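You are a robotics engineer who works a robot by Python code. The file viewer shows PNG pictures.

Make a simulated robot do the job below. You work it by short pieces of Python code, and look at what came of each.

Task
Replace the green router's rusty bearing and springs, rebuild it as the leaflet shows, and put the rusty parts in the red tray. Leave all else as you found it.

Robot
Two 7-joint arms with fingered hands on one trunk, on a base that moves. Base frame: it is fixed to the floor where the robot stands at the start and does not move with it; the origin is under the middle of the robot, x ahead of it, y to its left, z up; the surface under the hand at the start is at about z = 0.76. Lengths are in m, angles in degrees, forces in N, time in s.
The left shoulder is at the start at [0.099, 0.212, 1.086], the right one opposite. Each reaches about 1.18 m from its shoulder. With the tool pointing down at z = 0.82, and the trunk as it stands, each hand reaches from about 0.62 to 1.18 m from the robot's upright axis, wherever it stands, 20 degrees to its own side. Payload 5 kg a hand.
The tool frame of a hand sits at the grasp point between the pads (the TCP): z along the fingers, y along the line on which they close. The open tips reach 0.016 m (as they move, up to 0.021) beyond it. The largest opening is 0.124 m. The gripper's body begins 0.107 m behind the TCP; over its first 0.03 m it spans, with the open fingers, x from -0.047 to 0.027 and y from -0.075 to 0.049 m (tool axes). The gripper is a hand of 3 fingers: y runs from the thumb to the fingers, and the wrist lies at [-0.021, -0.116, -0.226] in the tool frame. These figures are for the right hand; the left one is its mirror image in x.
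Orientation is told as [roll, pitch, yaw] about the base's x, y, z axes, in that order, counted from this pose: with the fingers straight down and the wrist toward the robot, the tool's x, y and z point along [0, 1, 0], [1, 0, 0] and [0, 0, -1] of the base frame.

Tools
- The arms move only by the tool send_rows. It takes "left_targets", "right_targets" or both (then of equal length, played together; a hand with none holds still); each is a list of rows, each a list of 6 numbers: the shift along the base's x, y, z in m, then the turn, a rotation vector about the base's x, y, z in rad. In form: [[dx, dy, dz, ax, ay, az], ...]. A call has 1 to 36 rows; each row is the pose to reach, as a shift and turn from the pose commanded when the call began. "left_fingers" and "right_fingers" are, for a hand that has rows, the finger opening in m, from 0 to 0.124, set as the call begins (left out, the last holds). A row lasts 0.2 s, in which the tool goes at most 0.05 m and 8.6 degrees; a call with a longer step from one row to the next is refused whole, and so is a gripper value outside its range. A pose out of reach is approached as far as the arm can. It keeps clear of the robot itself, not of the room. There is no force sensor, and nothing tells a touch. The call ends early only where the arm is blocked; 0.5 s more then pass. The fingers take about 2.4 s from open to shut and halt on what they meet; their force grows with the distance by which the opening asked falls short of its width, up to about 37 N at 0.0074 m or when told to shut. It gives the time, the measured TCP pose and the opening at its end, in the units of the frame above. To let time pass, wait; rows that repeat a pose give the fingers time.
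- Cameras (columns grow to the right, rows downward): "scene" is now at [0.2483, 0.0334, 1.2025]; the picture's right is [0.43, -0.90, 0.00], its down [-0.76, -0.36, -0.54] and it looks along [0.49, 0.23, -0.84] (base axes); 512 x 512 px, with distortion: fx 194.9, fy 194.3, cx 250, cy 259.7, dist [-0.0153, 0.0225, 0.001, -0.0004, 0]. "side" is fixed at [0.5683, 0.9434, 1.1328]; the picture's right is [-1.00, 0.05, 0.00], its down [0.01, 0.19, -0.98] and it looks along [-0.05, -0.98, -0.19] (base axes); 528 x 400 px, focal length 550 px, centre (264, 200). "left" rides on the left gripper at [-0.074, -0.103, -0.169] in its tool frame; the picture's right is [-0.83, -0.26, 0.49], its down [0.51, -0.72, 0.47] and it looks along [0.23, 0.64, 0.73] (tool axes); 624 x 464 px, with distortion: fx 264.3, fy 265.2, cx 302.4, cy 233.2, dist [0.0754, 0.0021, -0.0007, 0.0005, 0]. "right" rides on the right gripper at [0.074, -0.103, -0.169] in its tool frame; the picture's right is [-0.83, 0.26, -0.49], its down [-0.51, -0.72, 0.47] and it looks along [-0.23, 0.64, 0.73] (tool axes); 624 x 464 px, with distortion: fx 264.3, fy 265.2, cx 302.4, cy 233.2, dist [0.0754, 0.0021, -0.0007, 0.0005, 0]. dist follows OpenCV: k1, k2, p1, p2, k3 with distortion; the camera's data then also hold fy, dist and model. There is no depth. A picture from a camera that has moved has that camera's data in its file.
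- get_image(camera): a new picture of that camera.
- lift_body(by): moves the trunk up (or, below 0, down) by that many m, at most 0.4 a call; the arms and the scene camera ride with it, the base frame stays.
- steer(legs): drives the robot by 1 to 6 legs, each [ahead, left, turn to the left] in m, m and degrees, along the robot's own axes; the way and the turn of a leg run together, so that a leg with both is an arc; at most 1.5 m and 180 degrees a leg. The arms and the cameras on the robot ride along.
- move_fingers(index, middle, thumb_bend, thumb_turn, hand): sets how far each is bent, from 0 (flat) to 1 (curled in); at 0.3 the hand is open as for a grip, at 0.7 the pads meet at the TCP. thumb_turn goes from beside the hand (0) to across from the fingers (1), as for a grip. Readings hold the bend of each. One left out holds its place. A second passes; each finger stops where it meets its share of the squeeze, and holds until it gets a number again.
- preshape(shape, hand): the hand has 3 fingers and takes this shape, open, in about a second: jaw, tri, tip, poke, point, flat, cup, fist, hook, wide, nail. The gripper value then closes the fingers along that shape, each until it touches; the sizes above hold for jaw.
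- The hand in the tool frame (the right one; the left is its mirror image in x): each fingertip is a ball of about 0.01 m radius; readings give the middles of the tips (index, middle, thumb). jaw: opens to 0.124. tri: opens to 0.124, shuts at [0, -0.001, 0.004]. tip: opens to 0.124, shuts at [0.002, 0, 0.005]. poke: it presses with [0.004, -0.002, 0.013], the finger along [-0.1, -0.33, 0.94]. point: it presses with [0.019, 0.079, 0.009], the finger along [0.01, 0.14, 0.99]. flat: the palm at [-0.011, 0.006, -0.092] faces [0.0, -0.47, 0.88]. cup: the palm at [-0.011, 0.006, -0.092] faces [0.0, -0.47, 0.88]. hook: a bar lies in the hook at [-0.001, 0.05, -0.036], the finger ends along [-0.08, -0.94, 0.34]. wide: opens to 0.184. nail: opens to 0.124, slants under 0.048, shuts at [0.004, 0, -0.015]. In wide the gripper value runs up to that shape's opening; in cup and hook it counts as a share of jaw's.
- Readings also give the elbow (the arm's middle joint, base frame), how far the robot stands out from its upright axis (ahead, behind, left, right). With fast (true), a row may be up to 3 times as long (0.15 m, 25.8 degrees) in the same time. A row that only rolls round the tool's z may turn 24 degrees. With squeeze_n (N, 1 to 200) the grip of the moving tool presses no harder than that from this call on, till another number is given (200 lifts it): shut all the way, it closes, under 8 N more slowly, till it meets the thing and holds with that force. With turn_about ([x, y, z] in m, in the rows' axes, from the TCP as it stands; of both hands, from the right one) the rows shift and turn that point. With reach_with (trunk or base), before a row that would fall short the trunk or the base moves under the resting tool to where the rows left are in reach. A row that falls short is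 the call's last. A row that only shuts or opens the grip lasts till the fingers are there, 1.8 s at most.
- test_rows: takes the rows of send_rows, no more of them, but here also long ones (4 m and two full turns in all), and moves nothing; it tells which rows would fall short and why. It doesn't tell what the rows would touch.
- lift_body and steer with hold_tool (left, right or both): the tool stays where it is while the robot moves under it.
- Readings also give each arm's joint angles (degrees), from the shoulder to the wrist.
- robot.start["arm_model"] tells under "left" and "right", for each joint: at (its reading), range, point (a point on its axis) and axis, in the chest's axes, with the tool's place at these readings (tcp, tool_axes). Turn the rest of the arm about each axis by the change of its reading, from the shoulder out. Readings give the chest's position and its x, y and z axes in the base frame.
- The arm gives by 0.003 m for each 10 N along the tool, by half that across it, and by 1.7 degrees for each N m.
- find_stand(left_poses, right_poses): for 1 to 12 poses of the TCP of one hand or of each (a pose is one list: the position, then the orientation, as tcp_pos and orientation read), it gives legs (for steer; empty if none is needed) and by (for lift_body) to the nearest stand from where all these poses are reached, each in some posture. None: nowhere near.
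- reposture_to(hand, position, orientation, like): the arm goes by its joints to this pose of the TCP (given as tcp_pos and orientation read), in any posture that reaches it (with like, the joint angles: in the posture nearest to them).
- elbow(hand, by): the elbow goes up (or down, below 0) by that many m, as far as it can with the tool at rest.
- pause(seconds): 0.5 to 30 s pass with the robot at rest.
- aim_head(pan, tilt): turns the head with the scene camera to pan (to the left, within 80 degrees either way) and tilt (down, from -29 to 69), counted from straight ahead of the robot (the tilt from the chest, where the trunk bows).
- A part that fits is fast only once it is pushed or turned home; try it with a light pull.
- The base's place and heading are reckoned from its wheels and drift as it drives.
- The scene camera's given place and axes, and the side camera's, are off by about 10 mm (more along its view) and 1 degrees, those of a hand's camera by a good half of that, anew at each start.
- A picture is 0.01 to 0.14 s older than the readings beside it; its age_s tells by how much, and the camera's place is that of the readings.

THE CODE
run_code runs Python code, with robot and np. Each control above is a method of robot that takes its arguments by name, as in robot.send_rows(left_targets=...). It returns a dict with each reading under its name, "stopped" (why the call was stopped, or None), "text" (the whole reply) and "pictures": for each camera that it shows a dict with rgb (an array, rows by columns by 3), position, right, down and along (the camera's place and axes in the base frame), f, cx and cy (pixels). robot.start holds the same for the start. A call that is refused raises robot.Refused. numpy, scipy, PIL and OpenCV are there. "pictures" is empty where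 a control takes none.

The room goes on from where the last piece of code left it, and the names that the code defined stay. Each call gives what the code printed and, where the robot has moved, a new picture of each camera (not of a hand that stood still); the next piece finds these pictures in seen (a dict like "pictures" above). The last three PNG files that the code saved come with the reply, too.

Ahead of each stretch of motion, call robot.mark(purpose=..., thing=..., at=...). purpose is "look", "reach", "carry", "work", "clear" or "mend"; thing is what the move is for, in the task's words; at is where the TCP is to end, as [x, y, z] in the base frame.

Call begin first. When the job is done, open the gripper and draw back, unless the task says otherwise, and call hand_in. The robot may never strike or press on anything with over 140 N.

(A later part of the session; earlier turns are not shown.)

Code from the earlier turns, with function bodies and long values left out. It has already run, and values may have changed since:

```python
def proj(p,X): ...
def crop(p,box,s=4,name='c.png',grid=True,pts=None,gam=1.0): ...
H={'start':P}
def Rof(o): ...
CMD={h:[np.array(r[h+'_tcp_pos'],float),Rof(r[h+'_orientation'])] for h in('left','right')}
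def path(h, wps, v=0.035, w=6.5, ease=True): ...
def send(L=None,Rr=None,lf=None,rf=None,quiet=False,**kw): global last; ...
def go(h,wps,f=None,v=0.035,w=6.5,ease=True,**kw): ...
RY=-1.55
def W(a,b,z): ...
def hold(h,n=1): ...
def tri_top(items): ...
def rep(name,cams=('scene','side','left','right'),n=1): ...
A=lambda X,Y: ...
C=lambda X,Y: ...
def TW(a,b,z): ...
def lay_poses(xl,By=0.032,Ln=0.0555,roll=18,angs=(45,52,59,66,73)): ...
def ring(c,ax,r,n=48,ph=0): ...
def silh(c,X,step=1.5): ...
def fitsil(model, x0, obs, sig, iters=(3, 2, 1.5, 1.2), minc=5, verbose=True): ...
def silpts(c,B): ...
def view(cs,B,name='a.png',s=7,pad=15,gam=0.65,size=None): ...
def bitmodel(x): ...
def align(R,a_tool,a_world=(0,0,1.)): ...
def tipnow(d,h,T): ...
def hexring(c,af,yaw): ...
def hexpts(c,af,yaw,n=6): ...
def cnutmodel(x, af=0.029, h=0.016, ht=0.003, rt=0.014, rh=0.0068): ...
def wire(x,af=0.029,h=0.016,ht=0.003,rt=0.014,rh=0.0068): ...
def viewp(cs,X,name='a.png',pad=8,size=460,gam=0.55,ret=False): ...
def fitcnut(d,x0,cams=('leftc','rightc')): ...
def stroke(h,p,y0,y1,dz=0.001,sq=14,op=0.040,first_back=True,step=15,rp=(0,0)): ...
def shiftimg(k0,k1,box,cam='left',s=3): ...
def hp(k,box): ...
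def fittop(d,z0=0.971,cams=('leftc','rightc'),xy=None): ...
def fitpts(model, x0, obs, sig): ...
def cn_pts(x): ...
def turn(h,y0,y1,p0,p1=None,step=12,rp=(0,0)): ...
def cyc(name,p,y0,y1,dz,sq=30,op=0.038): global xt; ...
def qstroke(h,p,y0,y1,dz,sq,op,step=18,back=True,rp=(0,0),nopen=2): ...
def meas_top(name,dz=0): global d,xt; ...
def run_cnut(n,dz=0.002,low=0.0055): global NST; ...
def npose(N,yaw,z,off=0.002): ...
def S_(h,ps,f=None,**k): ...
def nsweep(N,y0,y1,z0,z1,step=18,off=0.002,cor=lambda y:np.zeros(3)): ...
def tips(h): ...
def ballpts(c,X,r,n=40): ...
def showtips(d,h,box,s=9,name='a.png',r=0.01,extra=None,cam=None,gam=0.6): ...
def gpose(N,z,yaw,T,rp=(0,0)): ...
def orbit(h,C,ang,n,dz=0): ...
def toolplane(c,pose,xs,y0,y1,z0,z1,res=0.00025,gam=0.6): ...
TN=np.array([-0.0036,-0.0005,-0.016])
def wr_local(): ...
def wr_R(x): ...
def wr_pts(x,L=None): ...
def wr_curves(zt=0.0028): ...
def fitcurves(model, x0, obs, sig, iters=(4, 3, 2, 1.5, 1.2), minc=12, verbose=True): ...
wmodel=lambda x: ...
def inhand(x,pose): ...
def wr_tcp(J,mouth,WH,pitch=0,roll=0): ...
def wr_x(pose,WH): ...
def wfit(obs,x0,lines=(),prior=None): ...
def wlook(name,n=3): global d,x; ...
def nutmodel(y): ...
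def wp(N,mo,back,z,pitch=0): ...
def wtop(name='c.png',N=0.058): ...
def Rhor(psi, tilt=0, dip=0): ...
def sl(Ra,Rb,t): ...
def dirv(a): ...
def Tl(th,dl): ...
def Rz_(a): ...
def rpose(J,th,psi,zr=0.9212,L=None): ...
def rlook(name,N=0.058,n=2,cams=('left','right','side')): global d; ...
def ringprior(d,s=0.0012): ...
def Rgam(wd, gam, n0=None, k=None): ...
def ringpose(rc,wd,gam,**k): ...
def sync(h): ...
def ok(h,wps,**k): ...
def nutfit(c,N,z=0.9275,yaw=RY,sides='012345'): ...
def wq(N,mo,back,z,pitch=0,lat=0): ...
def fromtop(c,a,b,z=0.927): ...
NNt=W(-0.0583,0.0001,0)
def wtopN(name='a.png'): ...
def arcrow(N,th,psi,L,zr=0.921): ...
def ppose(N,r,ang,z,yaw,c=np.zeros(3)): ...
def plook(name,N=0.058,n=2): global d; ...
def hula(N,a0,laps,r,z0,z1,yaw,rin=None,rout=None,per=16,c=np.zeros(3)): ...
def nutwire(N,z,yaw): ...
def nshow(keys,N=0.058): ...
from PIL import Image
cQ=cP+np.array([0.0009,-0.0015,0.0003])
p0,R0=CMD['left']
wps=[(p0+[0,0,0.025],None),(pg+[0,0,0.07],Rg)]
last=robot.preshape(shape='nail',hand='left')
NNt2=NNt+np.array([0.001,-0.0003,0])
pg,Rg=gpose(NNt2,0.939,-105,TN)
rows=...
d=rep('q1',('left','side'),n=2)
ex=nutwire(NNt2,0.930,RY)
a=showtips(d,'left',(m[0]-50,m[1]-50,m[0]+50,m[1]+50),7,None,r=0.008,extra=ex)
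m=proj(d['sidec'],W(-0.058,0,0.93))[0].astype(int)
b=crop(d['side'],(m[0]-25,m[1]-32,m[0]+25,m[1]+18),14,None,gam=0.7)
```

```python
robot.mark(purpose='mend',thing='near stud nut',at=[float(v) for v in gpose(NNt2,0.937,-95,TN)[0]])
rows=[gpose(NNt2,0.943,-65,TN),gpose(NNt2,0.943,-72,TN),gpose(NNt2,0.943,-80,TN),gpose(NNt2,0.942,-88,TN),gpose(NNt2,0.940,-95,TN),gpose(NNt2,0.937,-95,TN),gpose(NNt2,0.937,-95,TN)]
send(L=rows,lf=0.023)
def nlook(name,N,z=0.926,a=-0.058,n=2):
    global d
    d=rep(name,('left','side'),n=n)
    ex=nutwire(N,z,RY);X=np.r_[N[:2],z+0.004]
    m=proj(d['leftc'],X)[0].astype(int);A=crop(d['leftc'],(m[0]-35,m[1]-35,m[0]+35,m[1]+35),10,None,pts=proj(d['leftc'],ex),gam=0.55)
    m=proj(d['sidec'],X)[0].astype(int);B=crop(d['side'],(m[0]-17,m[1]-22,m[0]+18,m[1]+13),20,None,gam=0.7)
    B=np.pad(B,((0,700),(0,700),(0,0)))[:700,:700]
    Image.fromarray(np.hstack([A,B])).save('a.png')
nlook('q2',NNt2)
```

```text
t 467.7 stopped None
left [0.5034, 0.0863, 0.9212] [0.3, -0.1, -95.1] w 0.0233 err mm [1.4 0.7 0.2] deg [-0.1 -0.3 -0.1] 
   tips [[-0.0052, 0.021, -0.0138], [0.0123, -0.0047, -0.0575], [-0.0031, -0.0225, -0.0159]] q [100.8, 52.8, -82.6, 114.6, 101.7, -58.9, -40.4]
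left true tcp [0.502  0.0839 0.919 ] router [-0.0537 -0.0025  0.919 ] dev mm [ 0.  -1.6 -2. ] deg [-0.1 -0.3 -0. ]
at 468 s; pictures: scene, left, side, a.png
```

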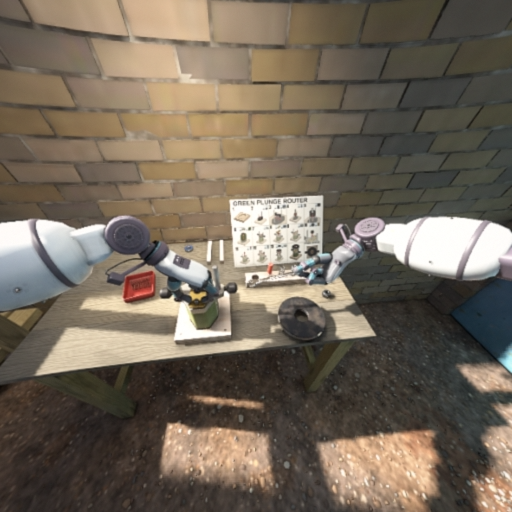

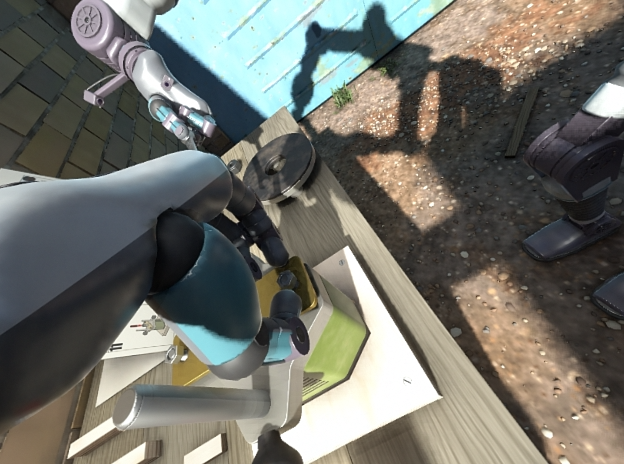

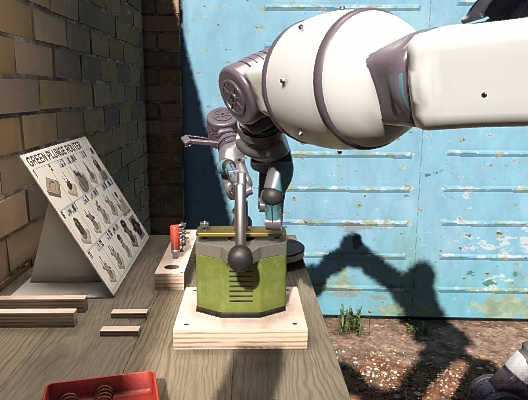

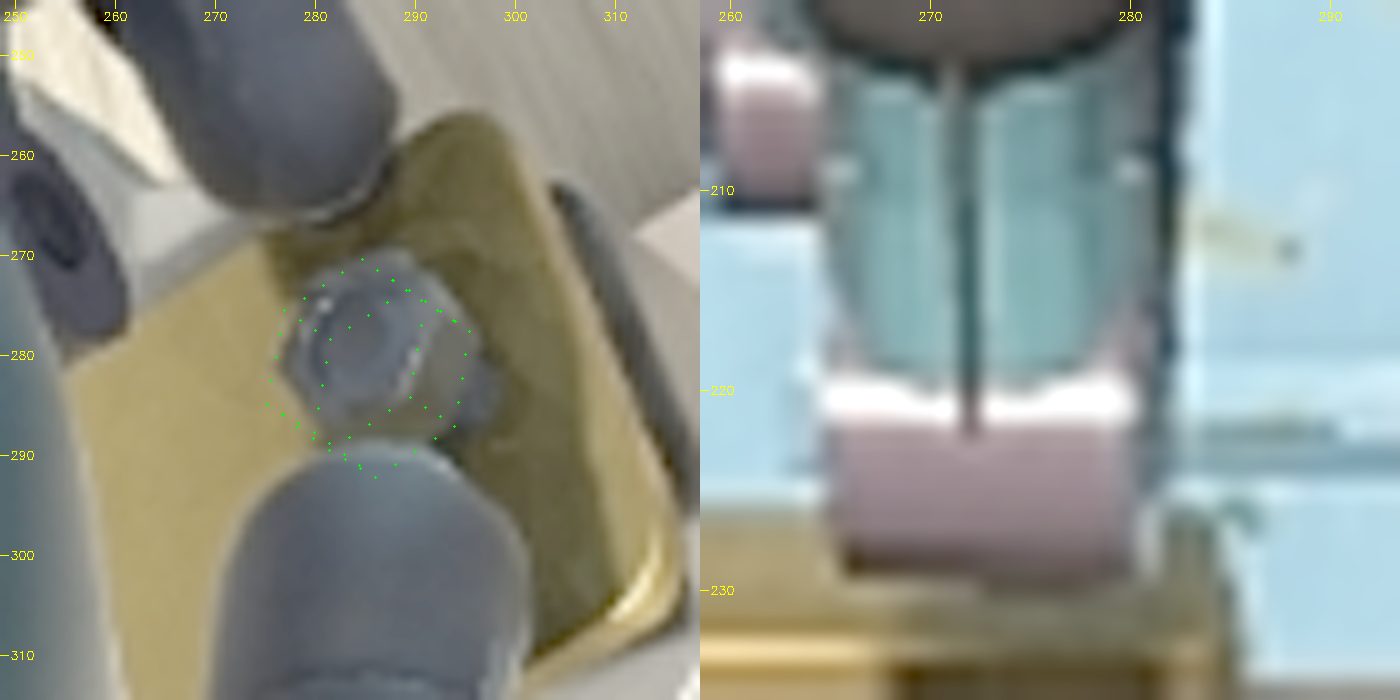

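```python
send(L=hold('left',1),lf=0.0,squeeze_n=8)
w=last['left_gripper_width']
if 0.0095<w<0.017:
    robot.mark(purpose='work',thing='near stud nut',at=[float(v) for v in gpose(NNt2,0.942,-63,TN)[0]])
    rows=[gpose(NNt2,0.937+0.0003*i/4,-95+32*i/4,TN) for i in range(1,5)]+[gpose(NNt2,z,-63,TN) for z in(0.939,0.941,0.942)]
    send(L=rows)
nlook('q3',NNt2,0.930)
```

```text
t 469.4 stopped None
left [0.5026, 0.0848, 0.9202] [0.3, 0.0, -95.1] w 0.0073 err mm [ 0.6 -0.8 -0.8] deg [-0.  -0.3 -0.1] 
   tips [[-0.0057, 0.0127, -0.0139], [0.0131, -0.0049, -0.0666], [-0.0027, -0.0148, -0.017]] q [100.9, 52.7, -82.6, 114.6, 101.6, -58.9, -40.2]
left true tcp [0.5022 0.0842 0.9203] router [-0.0535 -0.0023  0.9203] dev mm [ 0.2 -1.4 -0.7] deg [-0.1 -0.3 -0. ]
at 469 s; pictures: scene, left, side, a.png
```

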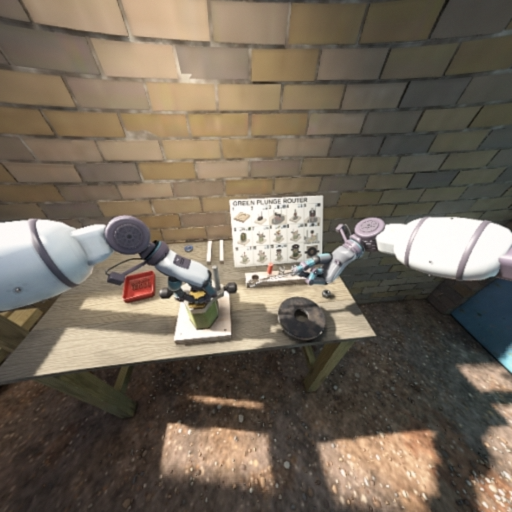

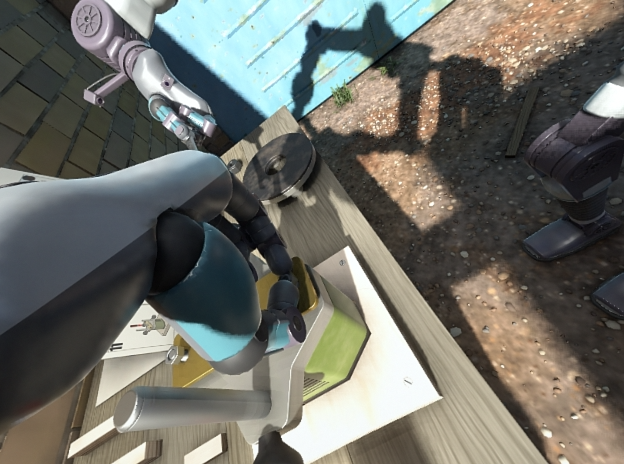

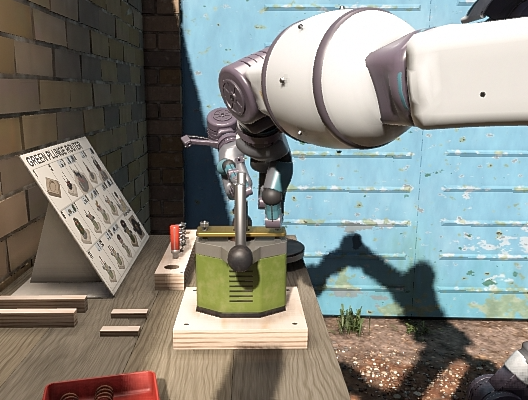

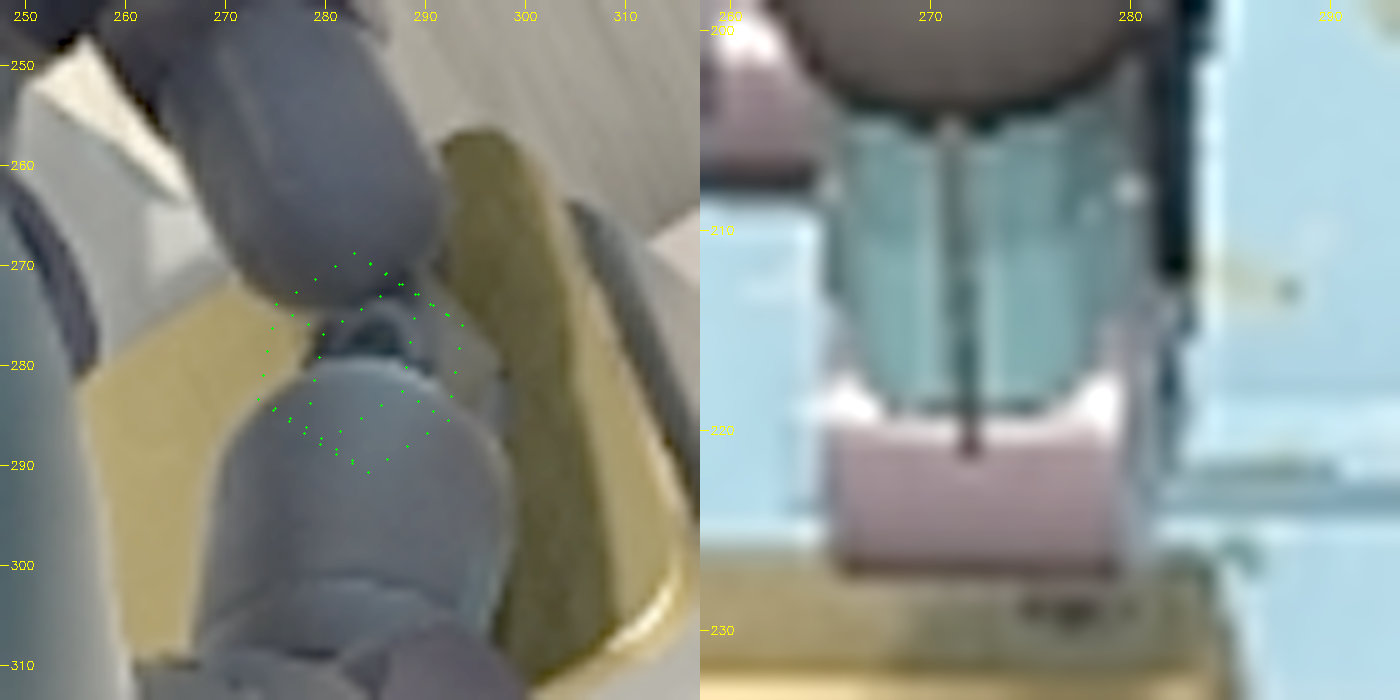

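```python
for k in H:
    r=H[k].get('r')
    if r and r.get('left_shape')=='nail' and k[0] in 'nq':
        print(k,r['left_tcp_pos'],r['left_orientation'],r['left_gripper_width'],r['left_fingertips'][0],r['left_fingertips'][2],r['left_bend'])
d=rep('q4',('left','side','right'),n=4)
m=proj(d['rightc'],np.r_[NNt[:2],0.93])[0].astype(int);print(m)
crop(d['rightc'],(m[0]-25,m[1]-25,m[0]+25,m[1]+25),14,'b.png',gam=0.6,pts=proj(d['rightc'],nutwire(NNt2,0.926,RY)))
crop(d['leftc'],(265,255,310,300),18,'a.png',gam=0.45)
```

```text
n8 [0.6138, 0.0818, 0.9579] [-0.3, -0.1, -91.5] 0.021 [-0.0052, 0.019, -0.0153] [-0.0035, -0.0211, -0.0169] [0.73, 0.94, 0.5, 1.0]
n9 [0.6179, 0.0834, 0.9153] [-0.3, -0.2, -91.4] 0.0222 [-0.0055, 0.0209, -0.0153] [-0.0031, -0.0218, -0.0174] [0.72, 0.93, 0.5, 1.0]
n10 [0.6186, 0.0849, 0.9151] [-0.3, -0.1, -91.4] 0.013 [-0.0045, 0.016, -0.0167] [-0.003, -0.0144, -0.0183] [0.74, 0.94, 0.5, 1.0]
n11 [0.619, 0.0856, 0.9161] [-0.3, -0.1, -56.8] 0.0091 [-0.0068, 0.0157, -0.0152] [-0.0014, -0.0137, -0.0166] [0.74, 0.96, 0.5, 1.0]
n12 [0.6188, 0.0875, 0.919] [-0.2, 0.0, -56.8] 0.026 [-0.0049, 0.0223, -0.015] [-0.0018, -0.0241, -0.0172] [0.72, 0.94, 0.5, 1.0]
q0 [0.5017, 0.0852, 0.9435] [0.3, -0.1, -105.3] 0.0249 [-0.0051, 0.0217, -0.0138] [-0.0032, -0.0226, -0.0155] [0.72, 0.93, 0.5, 1.0]
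q1 [0.5032, 0.0871, 0.9257] [0.1, 0.1, -65.1] 0.0048 [-0.0067, 0.0117, -0.0132] [-0.0028, -0.016, -0.0158] [0.74, 1.0, 0.5, 1.0]
q2 [0.5034, 0.0863, 0.9212] [0.3, -0.1, -95.1] 0.0233 [-0.0052, 0.021, -0.0138] [-0.0031, -0.0225, -0.0159] [0.72, 0.93, 0.5, 1.0]
q3 [0.5026, 0.0848, 0.9202] [0.3, 0.0, -95.1] 0.0073 [-0.0057, 0.0127, -0.0139] [-0.0027, -0.0148, -0.017] [0.74, 0.98, 0.5, 1.0]
left true tcp [0.5022 0.0842 0.9203] router [-0.0535 -0.0023  0.9203] dev mm [ 0.2 -1.4 -0.7] deg [-0.1 -0.3 -0. ]
right true tcp [ 0.5574 -0.2334  0.9434] router [ 0.0103 -0.3182  0.9434] dev mm [-0.3  0.5 -0.1] deg [-0.  -0.1 -0.3]
[231 330]
at 469 s; pictures: b.png, a.png
```

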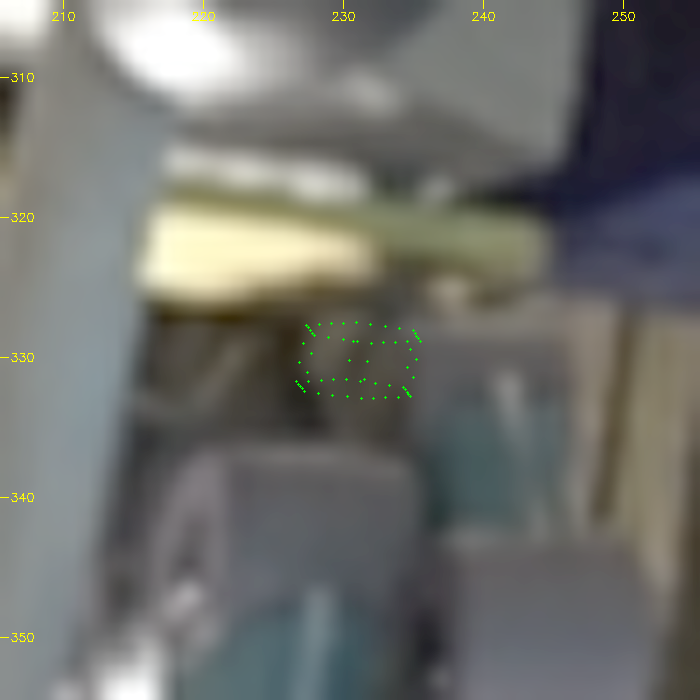

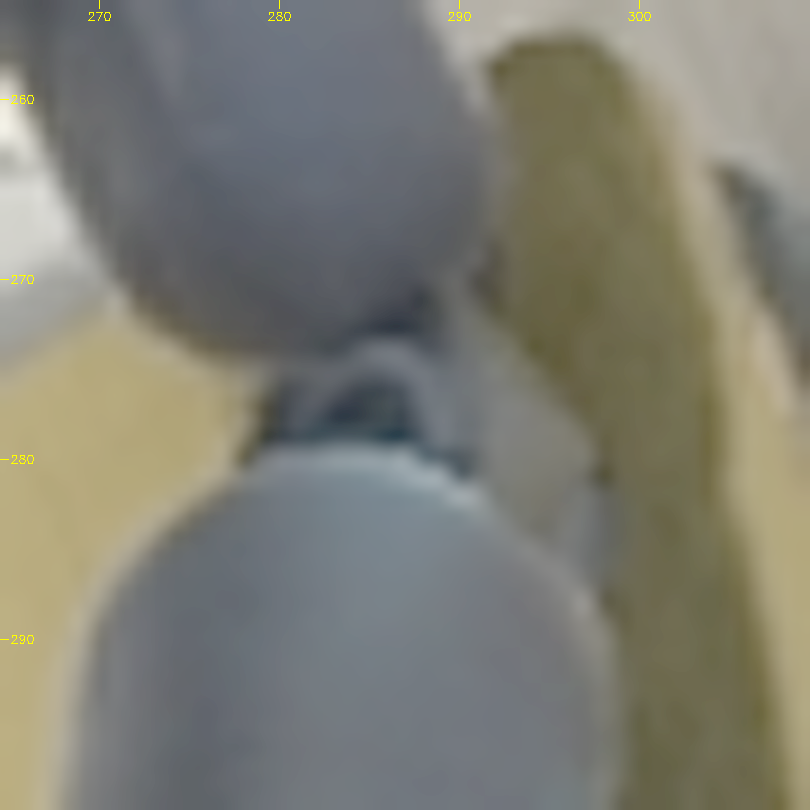

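```python
robot.mark(purpose='work',thing='near stud nut',at=[float(v) for v in gpose(NNt2,0.943,-63,TN)[0]])
rows=[gpose(NNt2,0.937+0.0003*i/4,-95+32*i/4,TN) for i in range(1,5)]+[gpose(NNt2,z,-63,TN) for z in(0.939,0.941,0.9425)]
send(L=rows)
nlook('q5',NNt2,0.931)
```

```text
t 471.4 stopped None
left [0.5035, 0.088, 0.9249] [0.2, 0.1, -62.9] w 0.0052 err mm [ 1.6  0.4 -1.6] deg [ 0.2 -0.1  0.1] 
   tips [[-0.0064, 0.0119, -0.0138], [0.0137, -0.0011, -0.0707], [-0.0034, -0.0156, -0.0153]] q [102.2, 57.1, -85.6, 124.3, 75.6, -51.3, 5.4]
left true tcp [0.5022 0.0873 0.9252] router [-0.0535  0.0008  0.9252] dev mm [ 0.3 -0.3 -1.3] deg [ 0.3 -0.1  0.1]
at 471 s; pictures: scene, left, side, a.png
```

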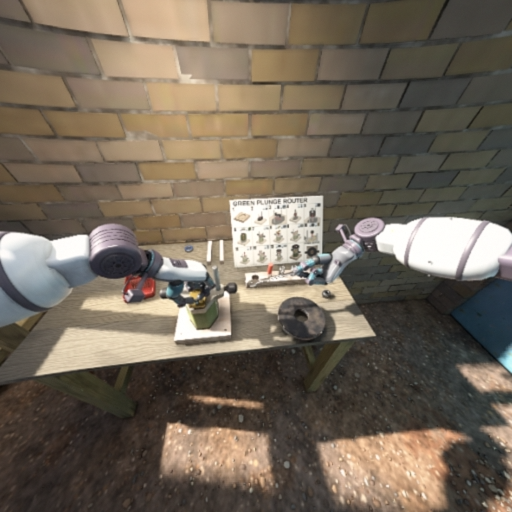

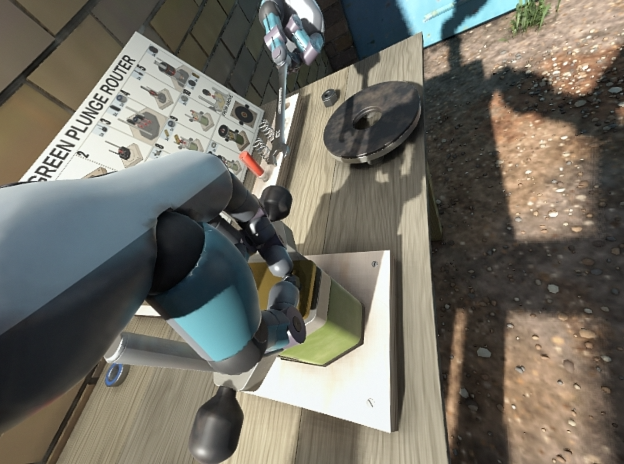

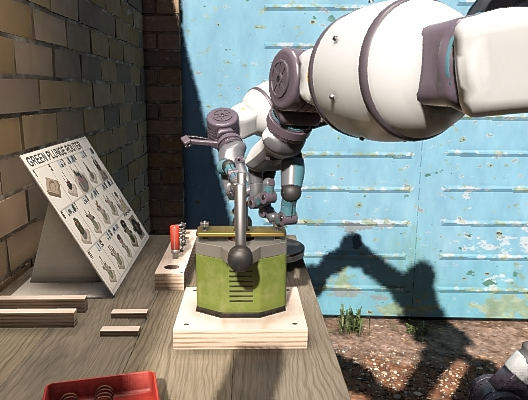

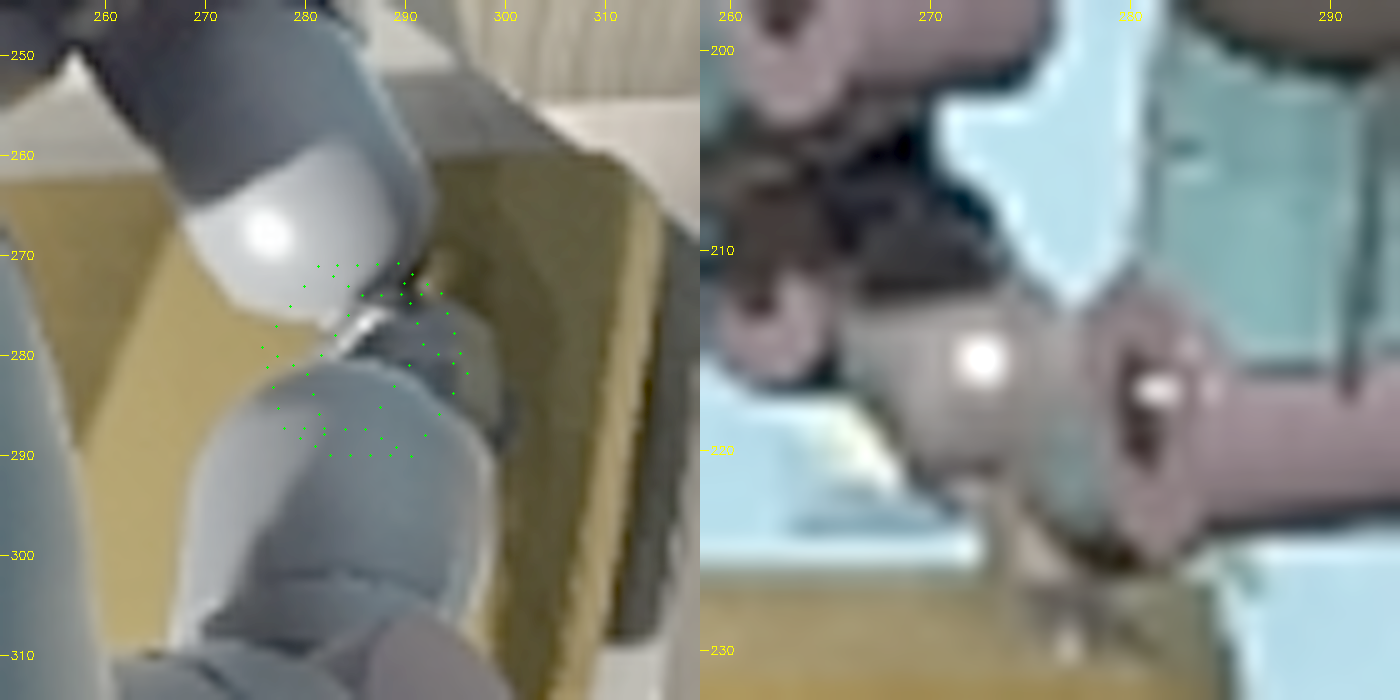

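```python
robot.mark(purpose='mend',thing='near stud nut',at=[float(v) for v in gpose(NNt2,0.9345,-63,TN)[0]])
send(L=[gpose(NNt2,z,-63,TN) for z in(0.9425,0.9426,0.942,0.938,0.9342,0.9342)],lf=0.022)
send(L=hold('left',1),lf=0.0,squeeze_n=8)
nlook('q6',NNt2,0.926)
```

```text
t 473.6 stopped None
left [0.5026, 0.0872, 0.9181] [0.2, 0.2, -63.0] w 0.0231 err mm [ 0.7 -0.4 -0.1] deg [ 0.3 -0.1 -0. ] 
   tips [[-0.0053, 0.0214, -0.0143], [0.0131, -0.0046, -0.0573], [-0.002, -0.0213, -0.0166]] q [101.6, 57.0, -85.8, 124.2, 75.0, -50.9, 5.4]
t 475.2 stopped None
left [0.503, 0.0871, 0.9178] [0.2, 0.2, -63.1] w 0.0093 err mm [ 1.1 -0.5 -0.4] deg [ 0.3 -0.1 -0.1] 
   tips [[-0.0065, 0.0125, -0.0148], [0.0131, -0.0046, -0.0636], [-0.0027, -0.017, -0.0169]] q [101.6, 57.0, -85.8, 124.1, 75.0, -50.9, 5.4]
left true tcp [0.502  0.0873 0.9182] router [-0.0538  0.0008  0.9182] dev mm [ 0.1 -0.3 -0. ] deg [ 0.3 -0.1  0. ]
at 475 s; pictures: scene, left, side, a.png
```

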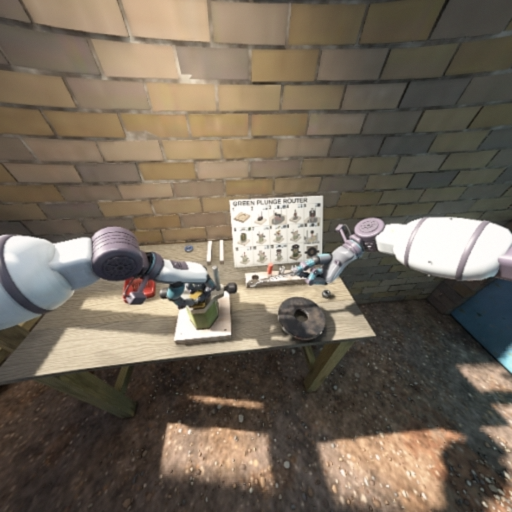

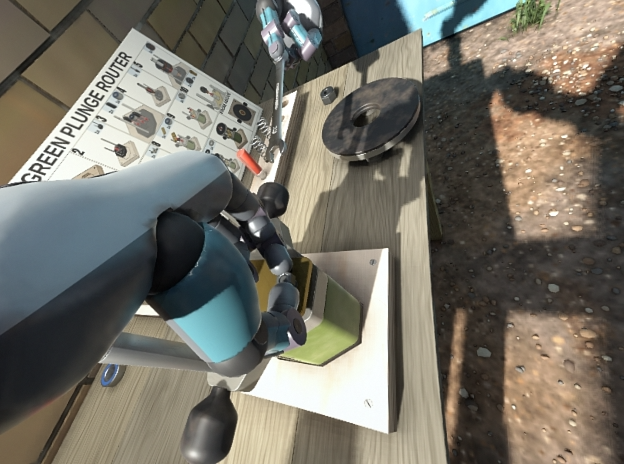

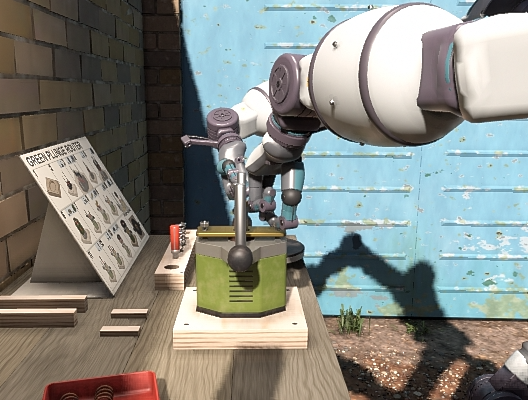

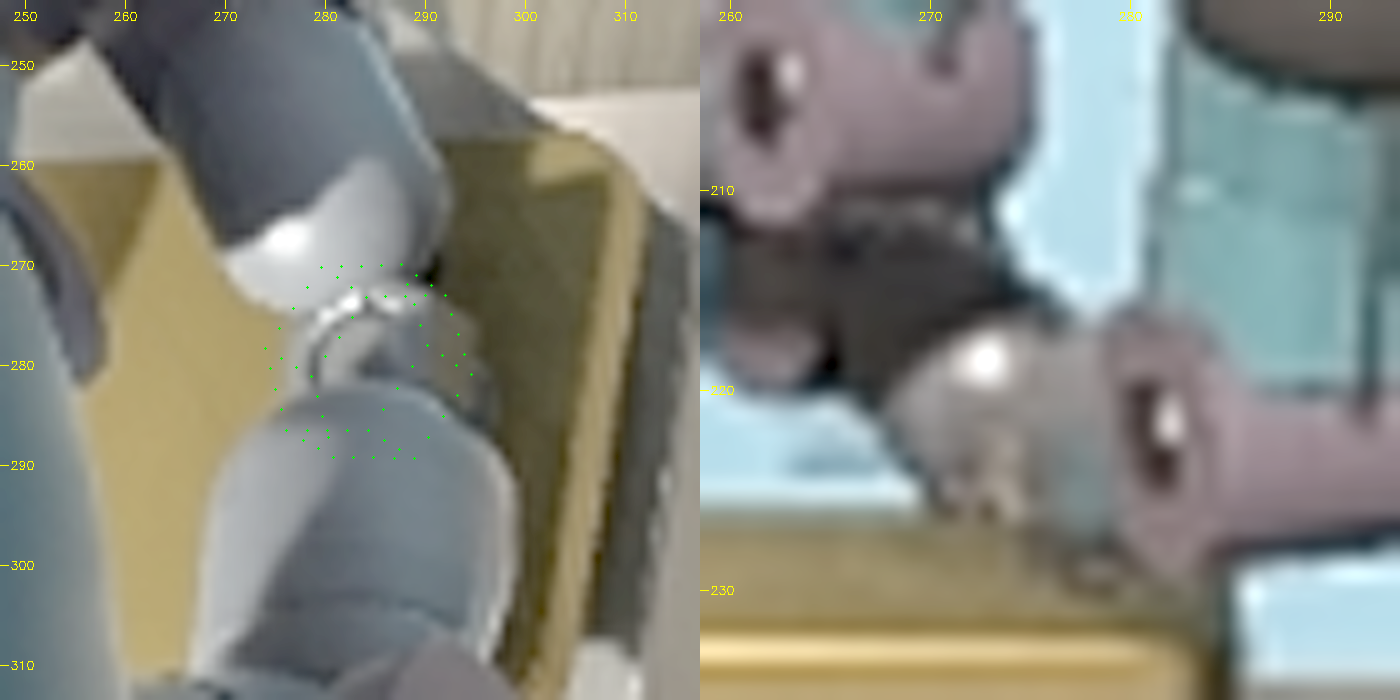

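```python
send(L=[gpose(NNt2,z,-63,TN) for z in(0.936,0.938,0.940,0.940)])
nlook('q7',NNt2,0.926)
```

```text
t 476.3 stopped None
left [0.503, 0.0867, 0.9246] [0.2, 0.2, -63.1] w 0.0057 err mm [ 1.1 -0.9  0.6] deg [ 0.3 -0.1 -0.1] 
   tips [[-0.0058, 0.0123, -0.0137], [0.0122, -0.0027, -0.0712], [-0.0019, -0.0166, -0.0161]] q [101.9, 57.0, -85.5, 124.3, 75.4, -51.3, 5.4]
left true tcp [0.5018 0.0863 0.9233] router [-0.0539 -0.0002  0.9233] dev mm [-0.  -1.3 -0.7] deg [ 0.3 -0.1  0. ]
at 476 s; pictures: scene, left, side, a.png
```

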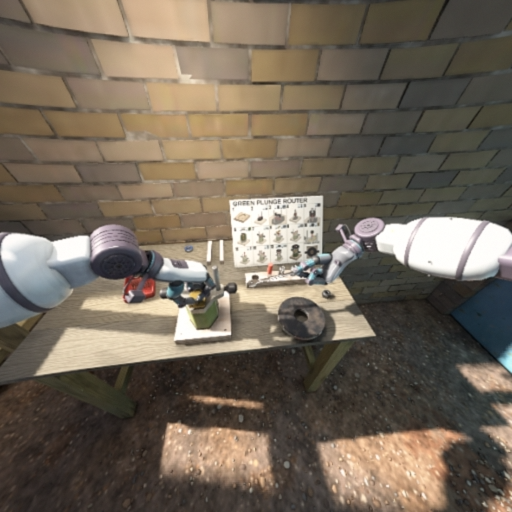

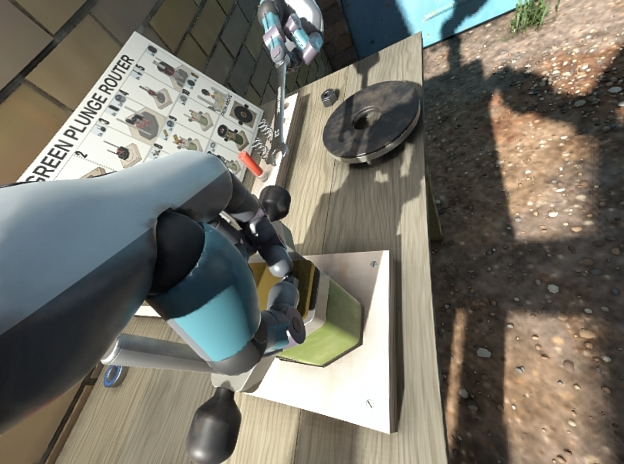

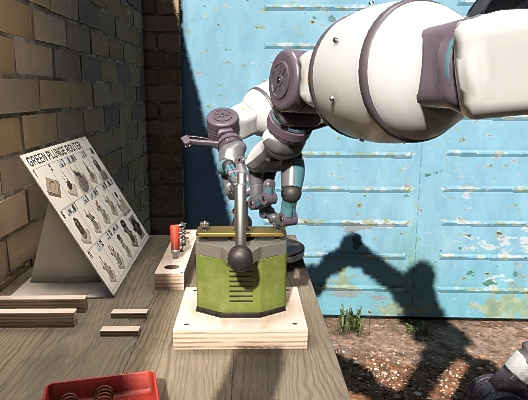

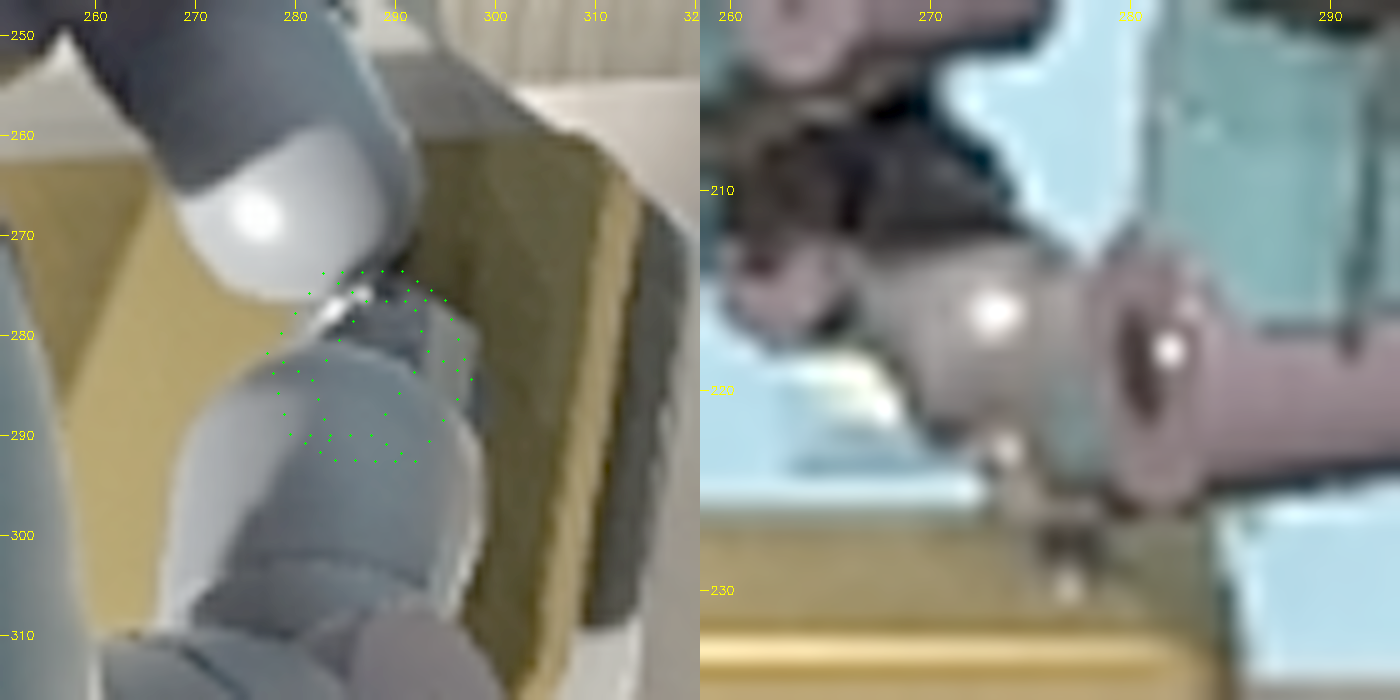

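```python
robot.mark(purpose='mend',thing='near stud nut',at=[float(v) for v in ppose(NNt,0.021,-100,0.931,-80,cQ)[0]])
p0,R0=CMD['left'];pa=ppose(NNt,0.021,-100,0.931,-80,cQ)
send(L=[(p0,R0),(p0+[0,0,0.002],R0)]+path('left',[(p0+[0,0,0.02],None),(pa[0]+[0,0.008,0.04],Rof([0,-12,-72]))],v=0.02),lf=0.024,quiet=True)
last=robot.preshape(shape='poke',hand='left')
go('left',[(pa[0]+[0,0,0.012],pa[1]),(pa[0],pa[1],0.006)],v=0.02,squeeze_n=30)
t=plook('q8',N=-0.058)
```

```text
t 482.8 stopped None
left [0.4969, 0.0704, 0.9334] [0.2, -25.0, -79.9] w 0.0 err mm [-1.2  0.1 -0.7] deg [ 0.  -0.2  0.2] 
   tips [[-0.0045, 0.0012, 0.0039], [0.0131, -0.0045, -0.056], [-0.0076, -0.0038, -0.0505]] q [87.7, 62.4, -75.9, 119.5, 113.2, -33.0, -47.4]
left true tcp [0.497  0.0714 0.933 ] router [-0.0583 -0.0152  0.933 ] dev mm [-1.2  1.1 -1.1] deg [ 0.1 -0.2  0.2]
tip [-0.0621 -0.0188  0.93  ] tool [-0.0045, 0.0012, 0.0039]
at 483 s; pictures: scene, left, side, a.png
```

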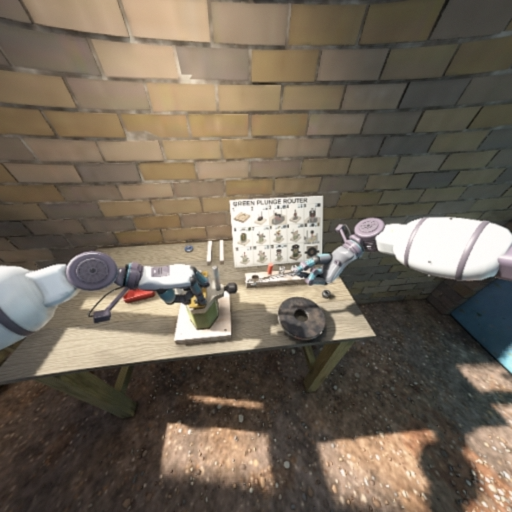

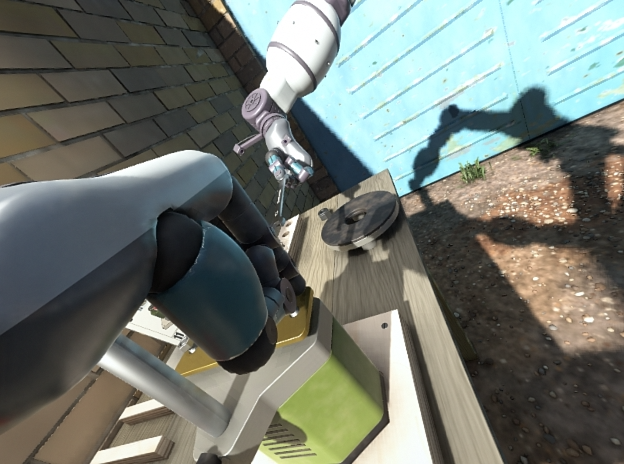

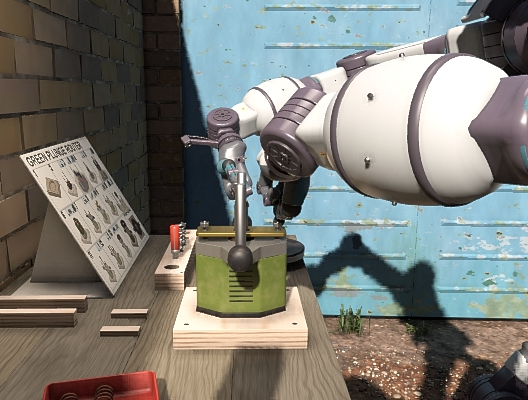

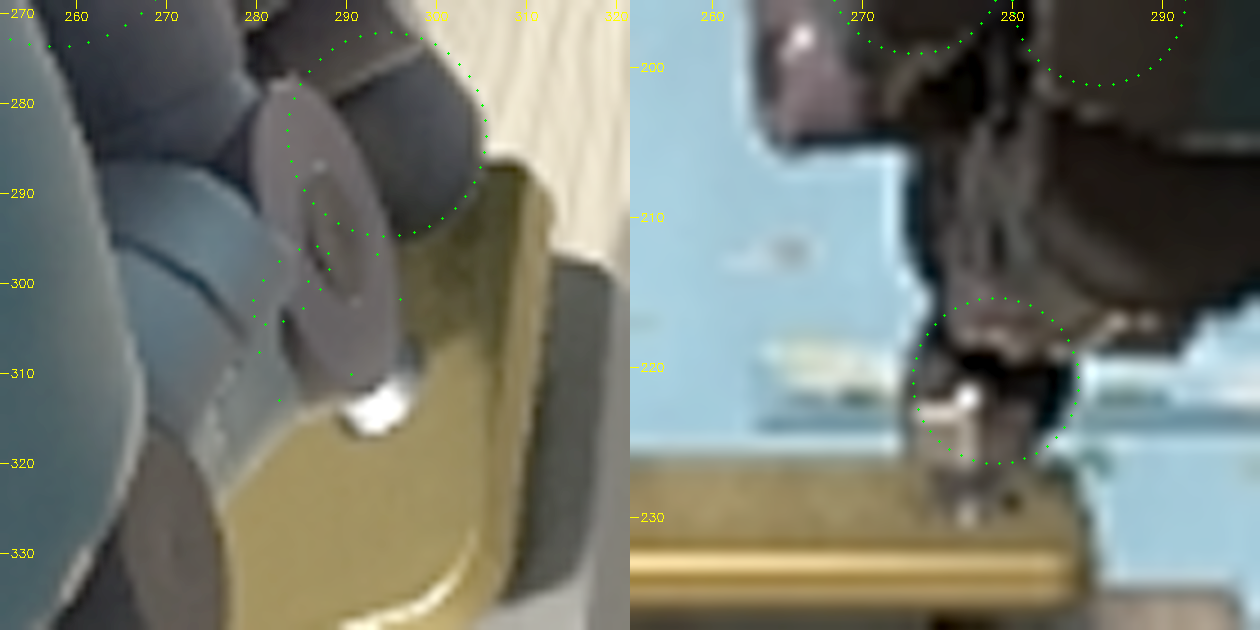

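```python
robot.mark(purpose='work',thing='near stud nut',at=[float(v) for v in ppose(NNt,0.021,-100,0.932,-80,cQ)[0]])
send(L=hula(NNt,-100,2,0.0115,0.931,0.932,-80,rin=0.021,rout=0.022,c=cQ+[-0.0003,0,0],per=18))
d=rep('q9',('left','side'),n=3)
nshow(['q8','q9'],N=-0.058)
crop(d['side'],(190,208,295,240),14,'b.png',gam=0.7)
```

```text
t 490.5 stopped None
left [0.4991, 0.0687, 0.9356] [0.1, -24.8, -79.9] w 0.0 err mm [ 1.4 -0.7  0.5] deg [ 0.2 -0.1  0.1] 
   tips [[-0.004, 0.0022, 0.0043], [0.0131, -0.0045, -0.056], [-0.0076, -0.0038, -0.0505]] q [88.5, 62.2, -76.3, 119.6, 112.9, -33.0, -46.6]
left true tcp [0.4977 0.0684 0.9355] router [-0.0575 -0.0182  0.9355] dev mm [ 0.  -0.9  0.4] deg [ 0.1 -0.1  0.2]
at 491 s; pictures: scene, side, a.png, b.png
```

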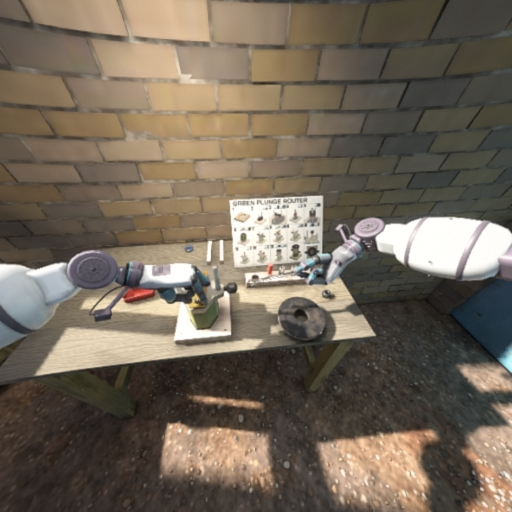

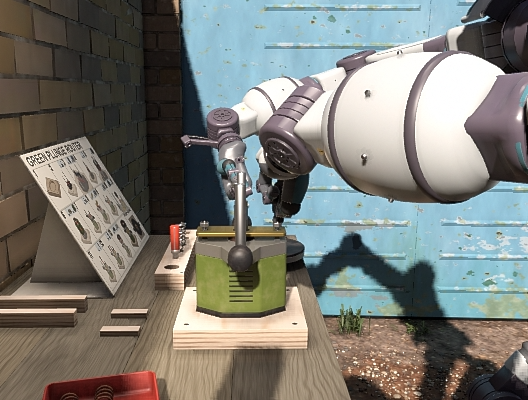

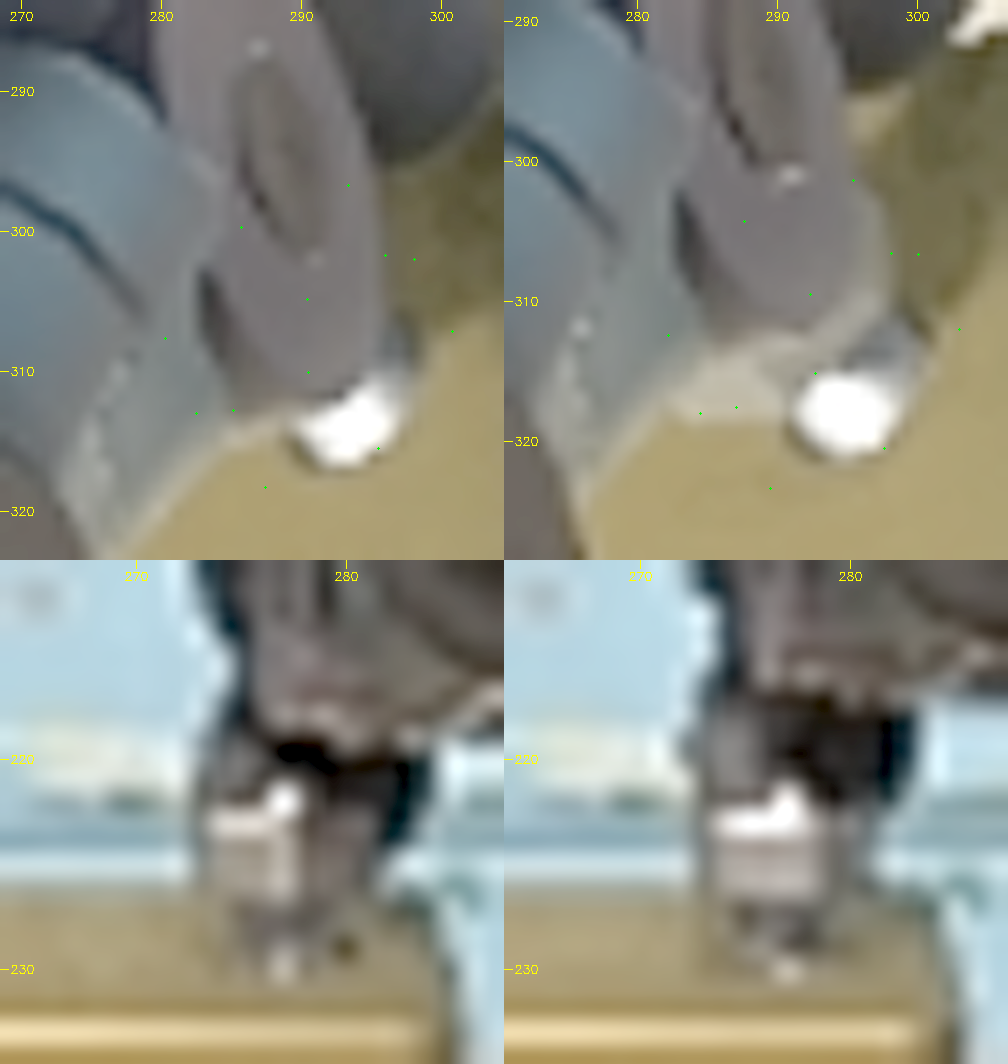

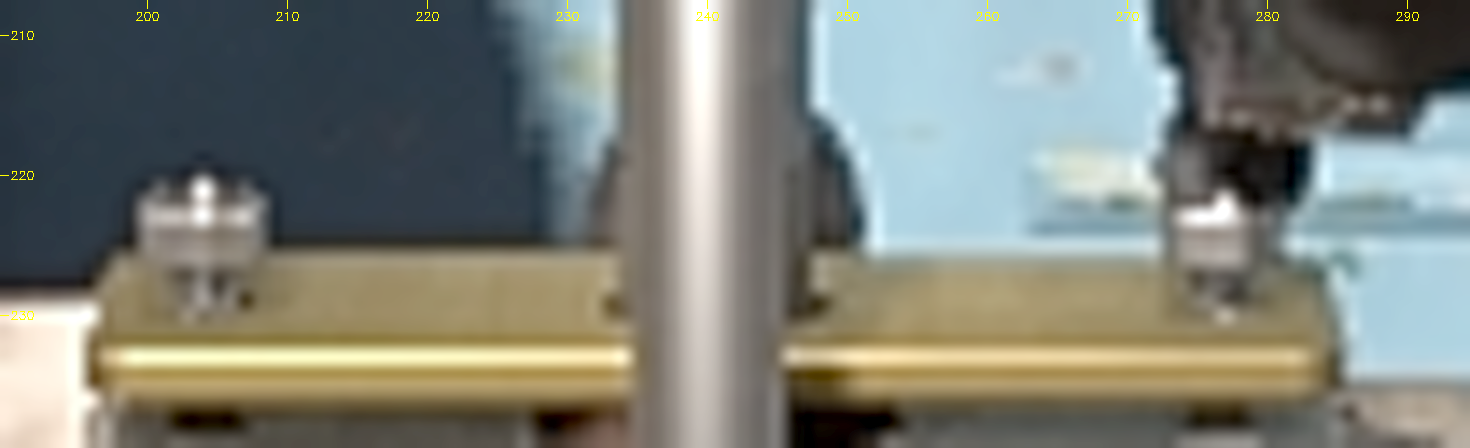

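```python
np.set_printoptions(linewidth=200)
for k in ['p8','p9','p10','p11','q0','q8','q9']:
    g=H[k]['side']['rgb'].astype(float).mean(2)
    print(k,'near',g[219:236,275:278].mean(1).round(0).astype(int))
for k in ['p0','p3','p4','p5','p7','p8','p11','q9']:
    g=H[k]['side']['rgb'].astype(float).mean(2)
    print(k,'far ',g[219:236,201:207].mean(1).round(0).astype(int))
Image.fromarray(np.hstack([crop(H[k]['side'],(269,216,285,236),22,None,gam=0.7) for k in ['p10','p11','q8','q9']])).save('a.png')
```

```text
p8 near [207 207 187 108 204 147 119 255 136 140 151  53 105 103 183 110 121]
p9 near [ 38  49  61 124 173 126 113 253 131 134 100  63  97  96 178 104 118]
p10 near [ 34  66  63 121 213 115 236 118 118 131  48  65  99  96 168 103 118]
p11 near [ 85  73  95 142 255 133 139 141  83  70  98 125 102  96 165 105 119]
q0 near [216 222 142  90  69  51  56  57  59  41  50  79 100  98 164 113 127]
q8 near [ 24  36  59 133 175 119 120 123  72  60  80 107  97  91 158 104 118]
q9 near [ 41  40  70 142 255 128 132 139  64  62  80 106  99  92 162 104 118]
p0 far  [ 39  36  44 140 169 180 174 231 140 141 149  71 102 102 240 135 149]
p3 far  [31 28 30 32 36 29 34 38 34 27 28 33 44 50 51 36 37]
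p4 far  [41 25 14 34 64 43 42 42 42 30 25 32 48 49 53 33 36]
p5 far  [28 14 21 14 40 38 35 37 34 26 30 41 49 51 50 33 36]
p7 far  [16 15 27 47 52 32 34 32 43 50 31 31 49 51 51 39 40]
p8 far  [ 31  28  74 117 180  99 102 104 100 120 100  90  87  86 231 118 131]
p11 far  [ 28  35 115 122 156 100 104 109  68  62  77 107  89  88 222 110 124]
q9 far  [ 28  33  96 104 176 100 103 109  66  75  91  86  88  88 232 111 126]
at 491 s; pictures: a.png
```

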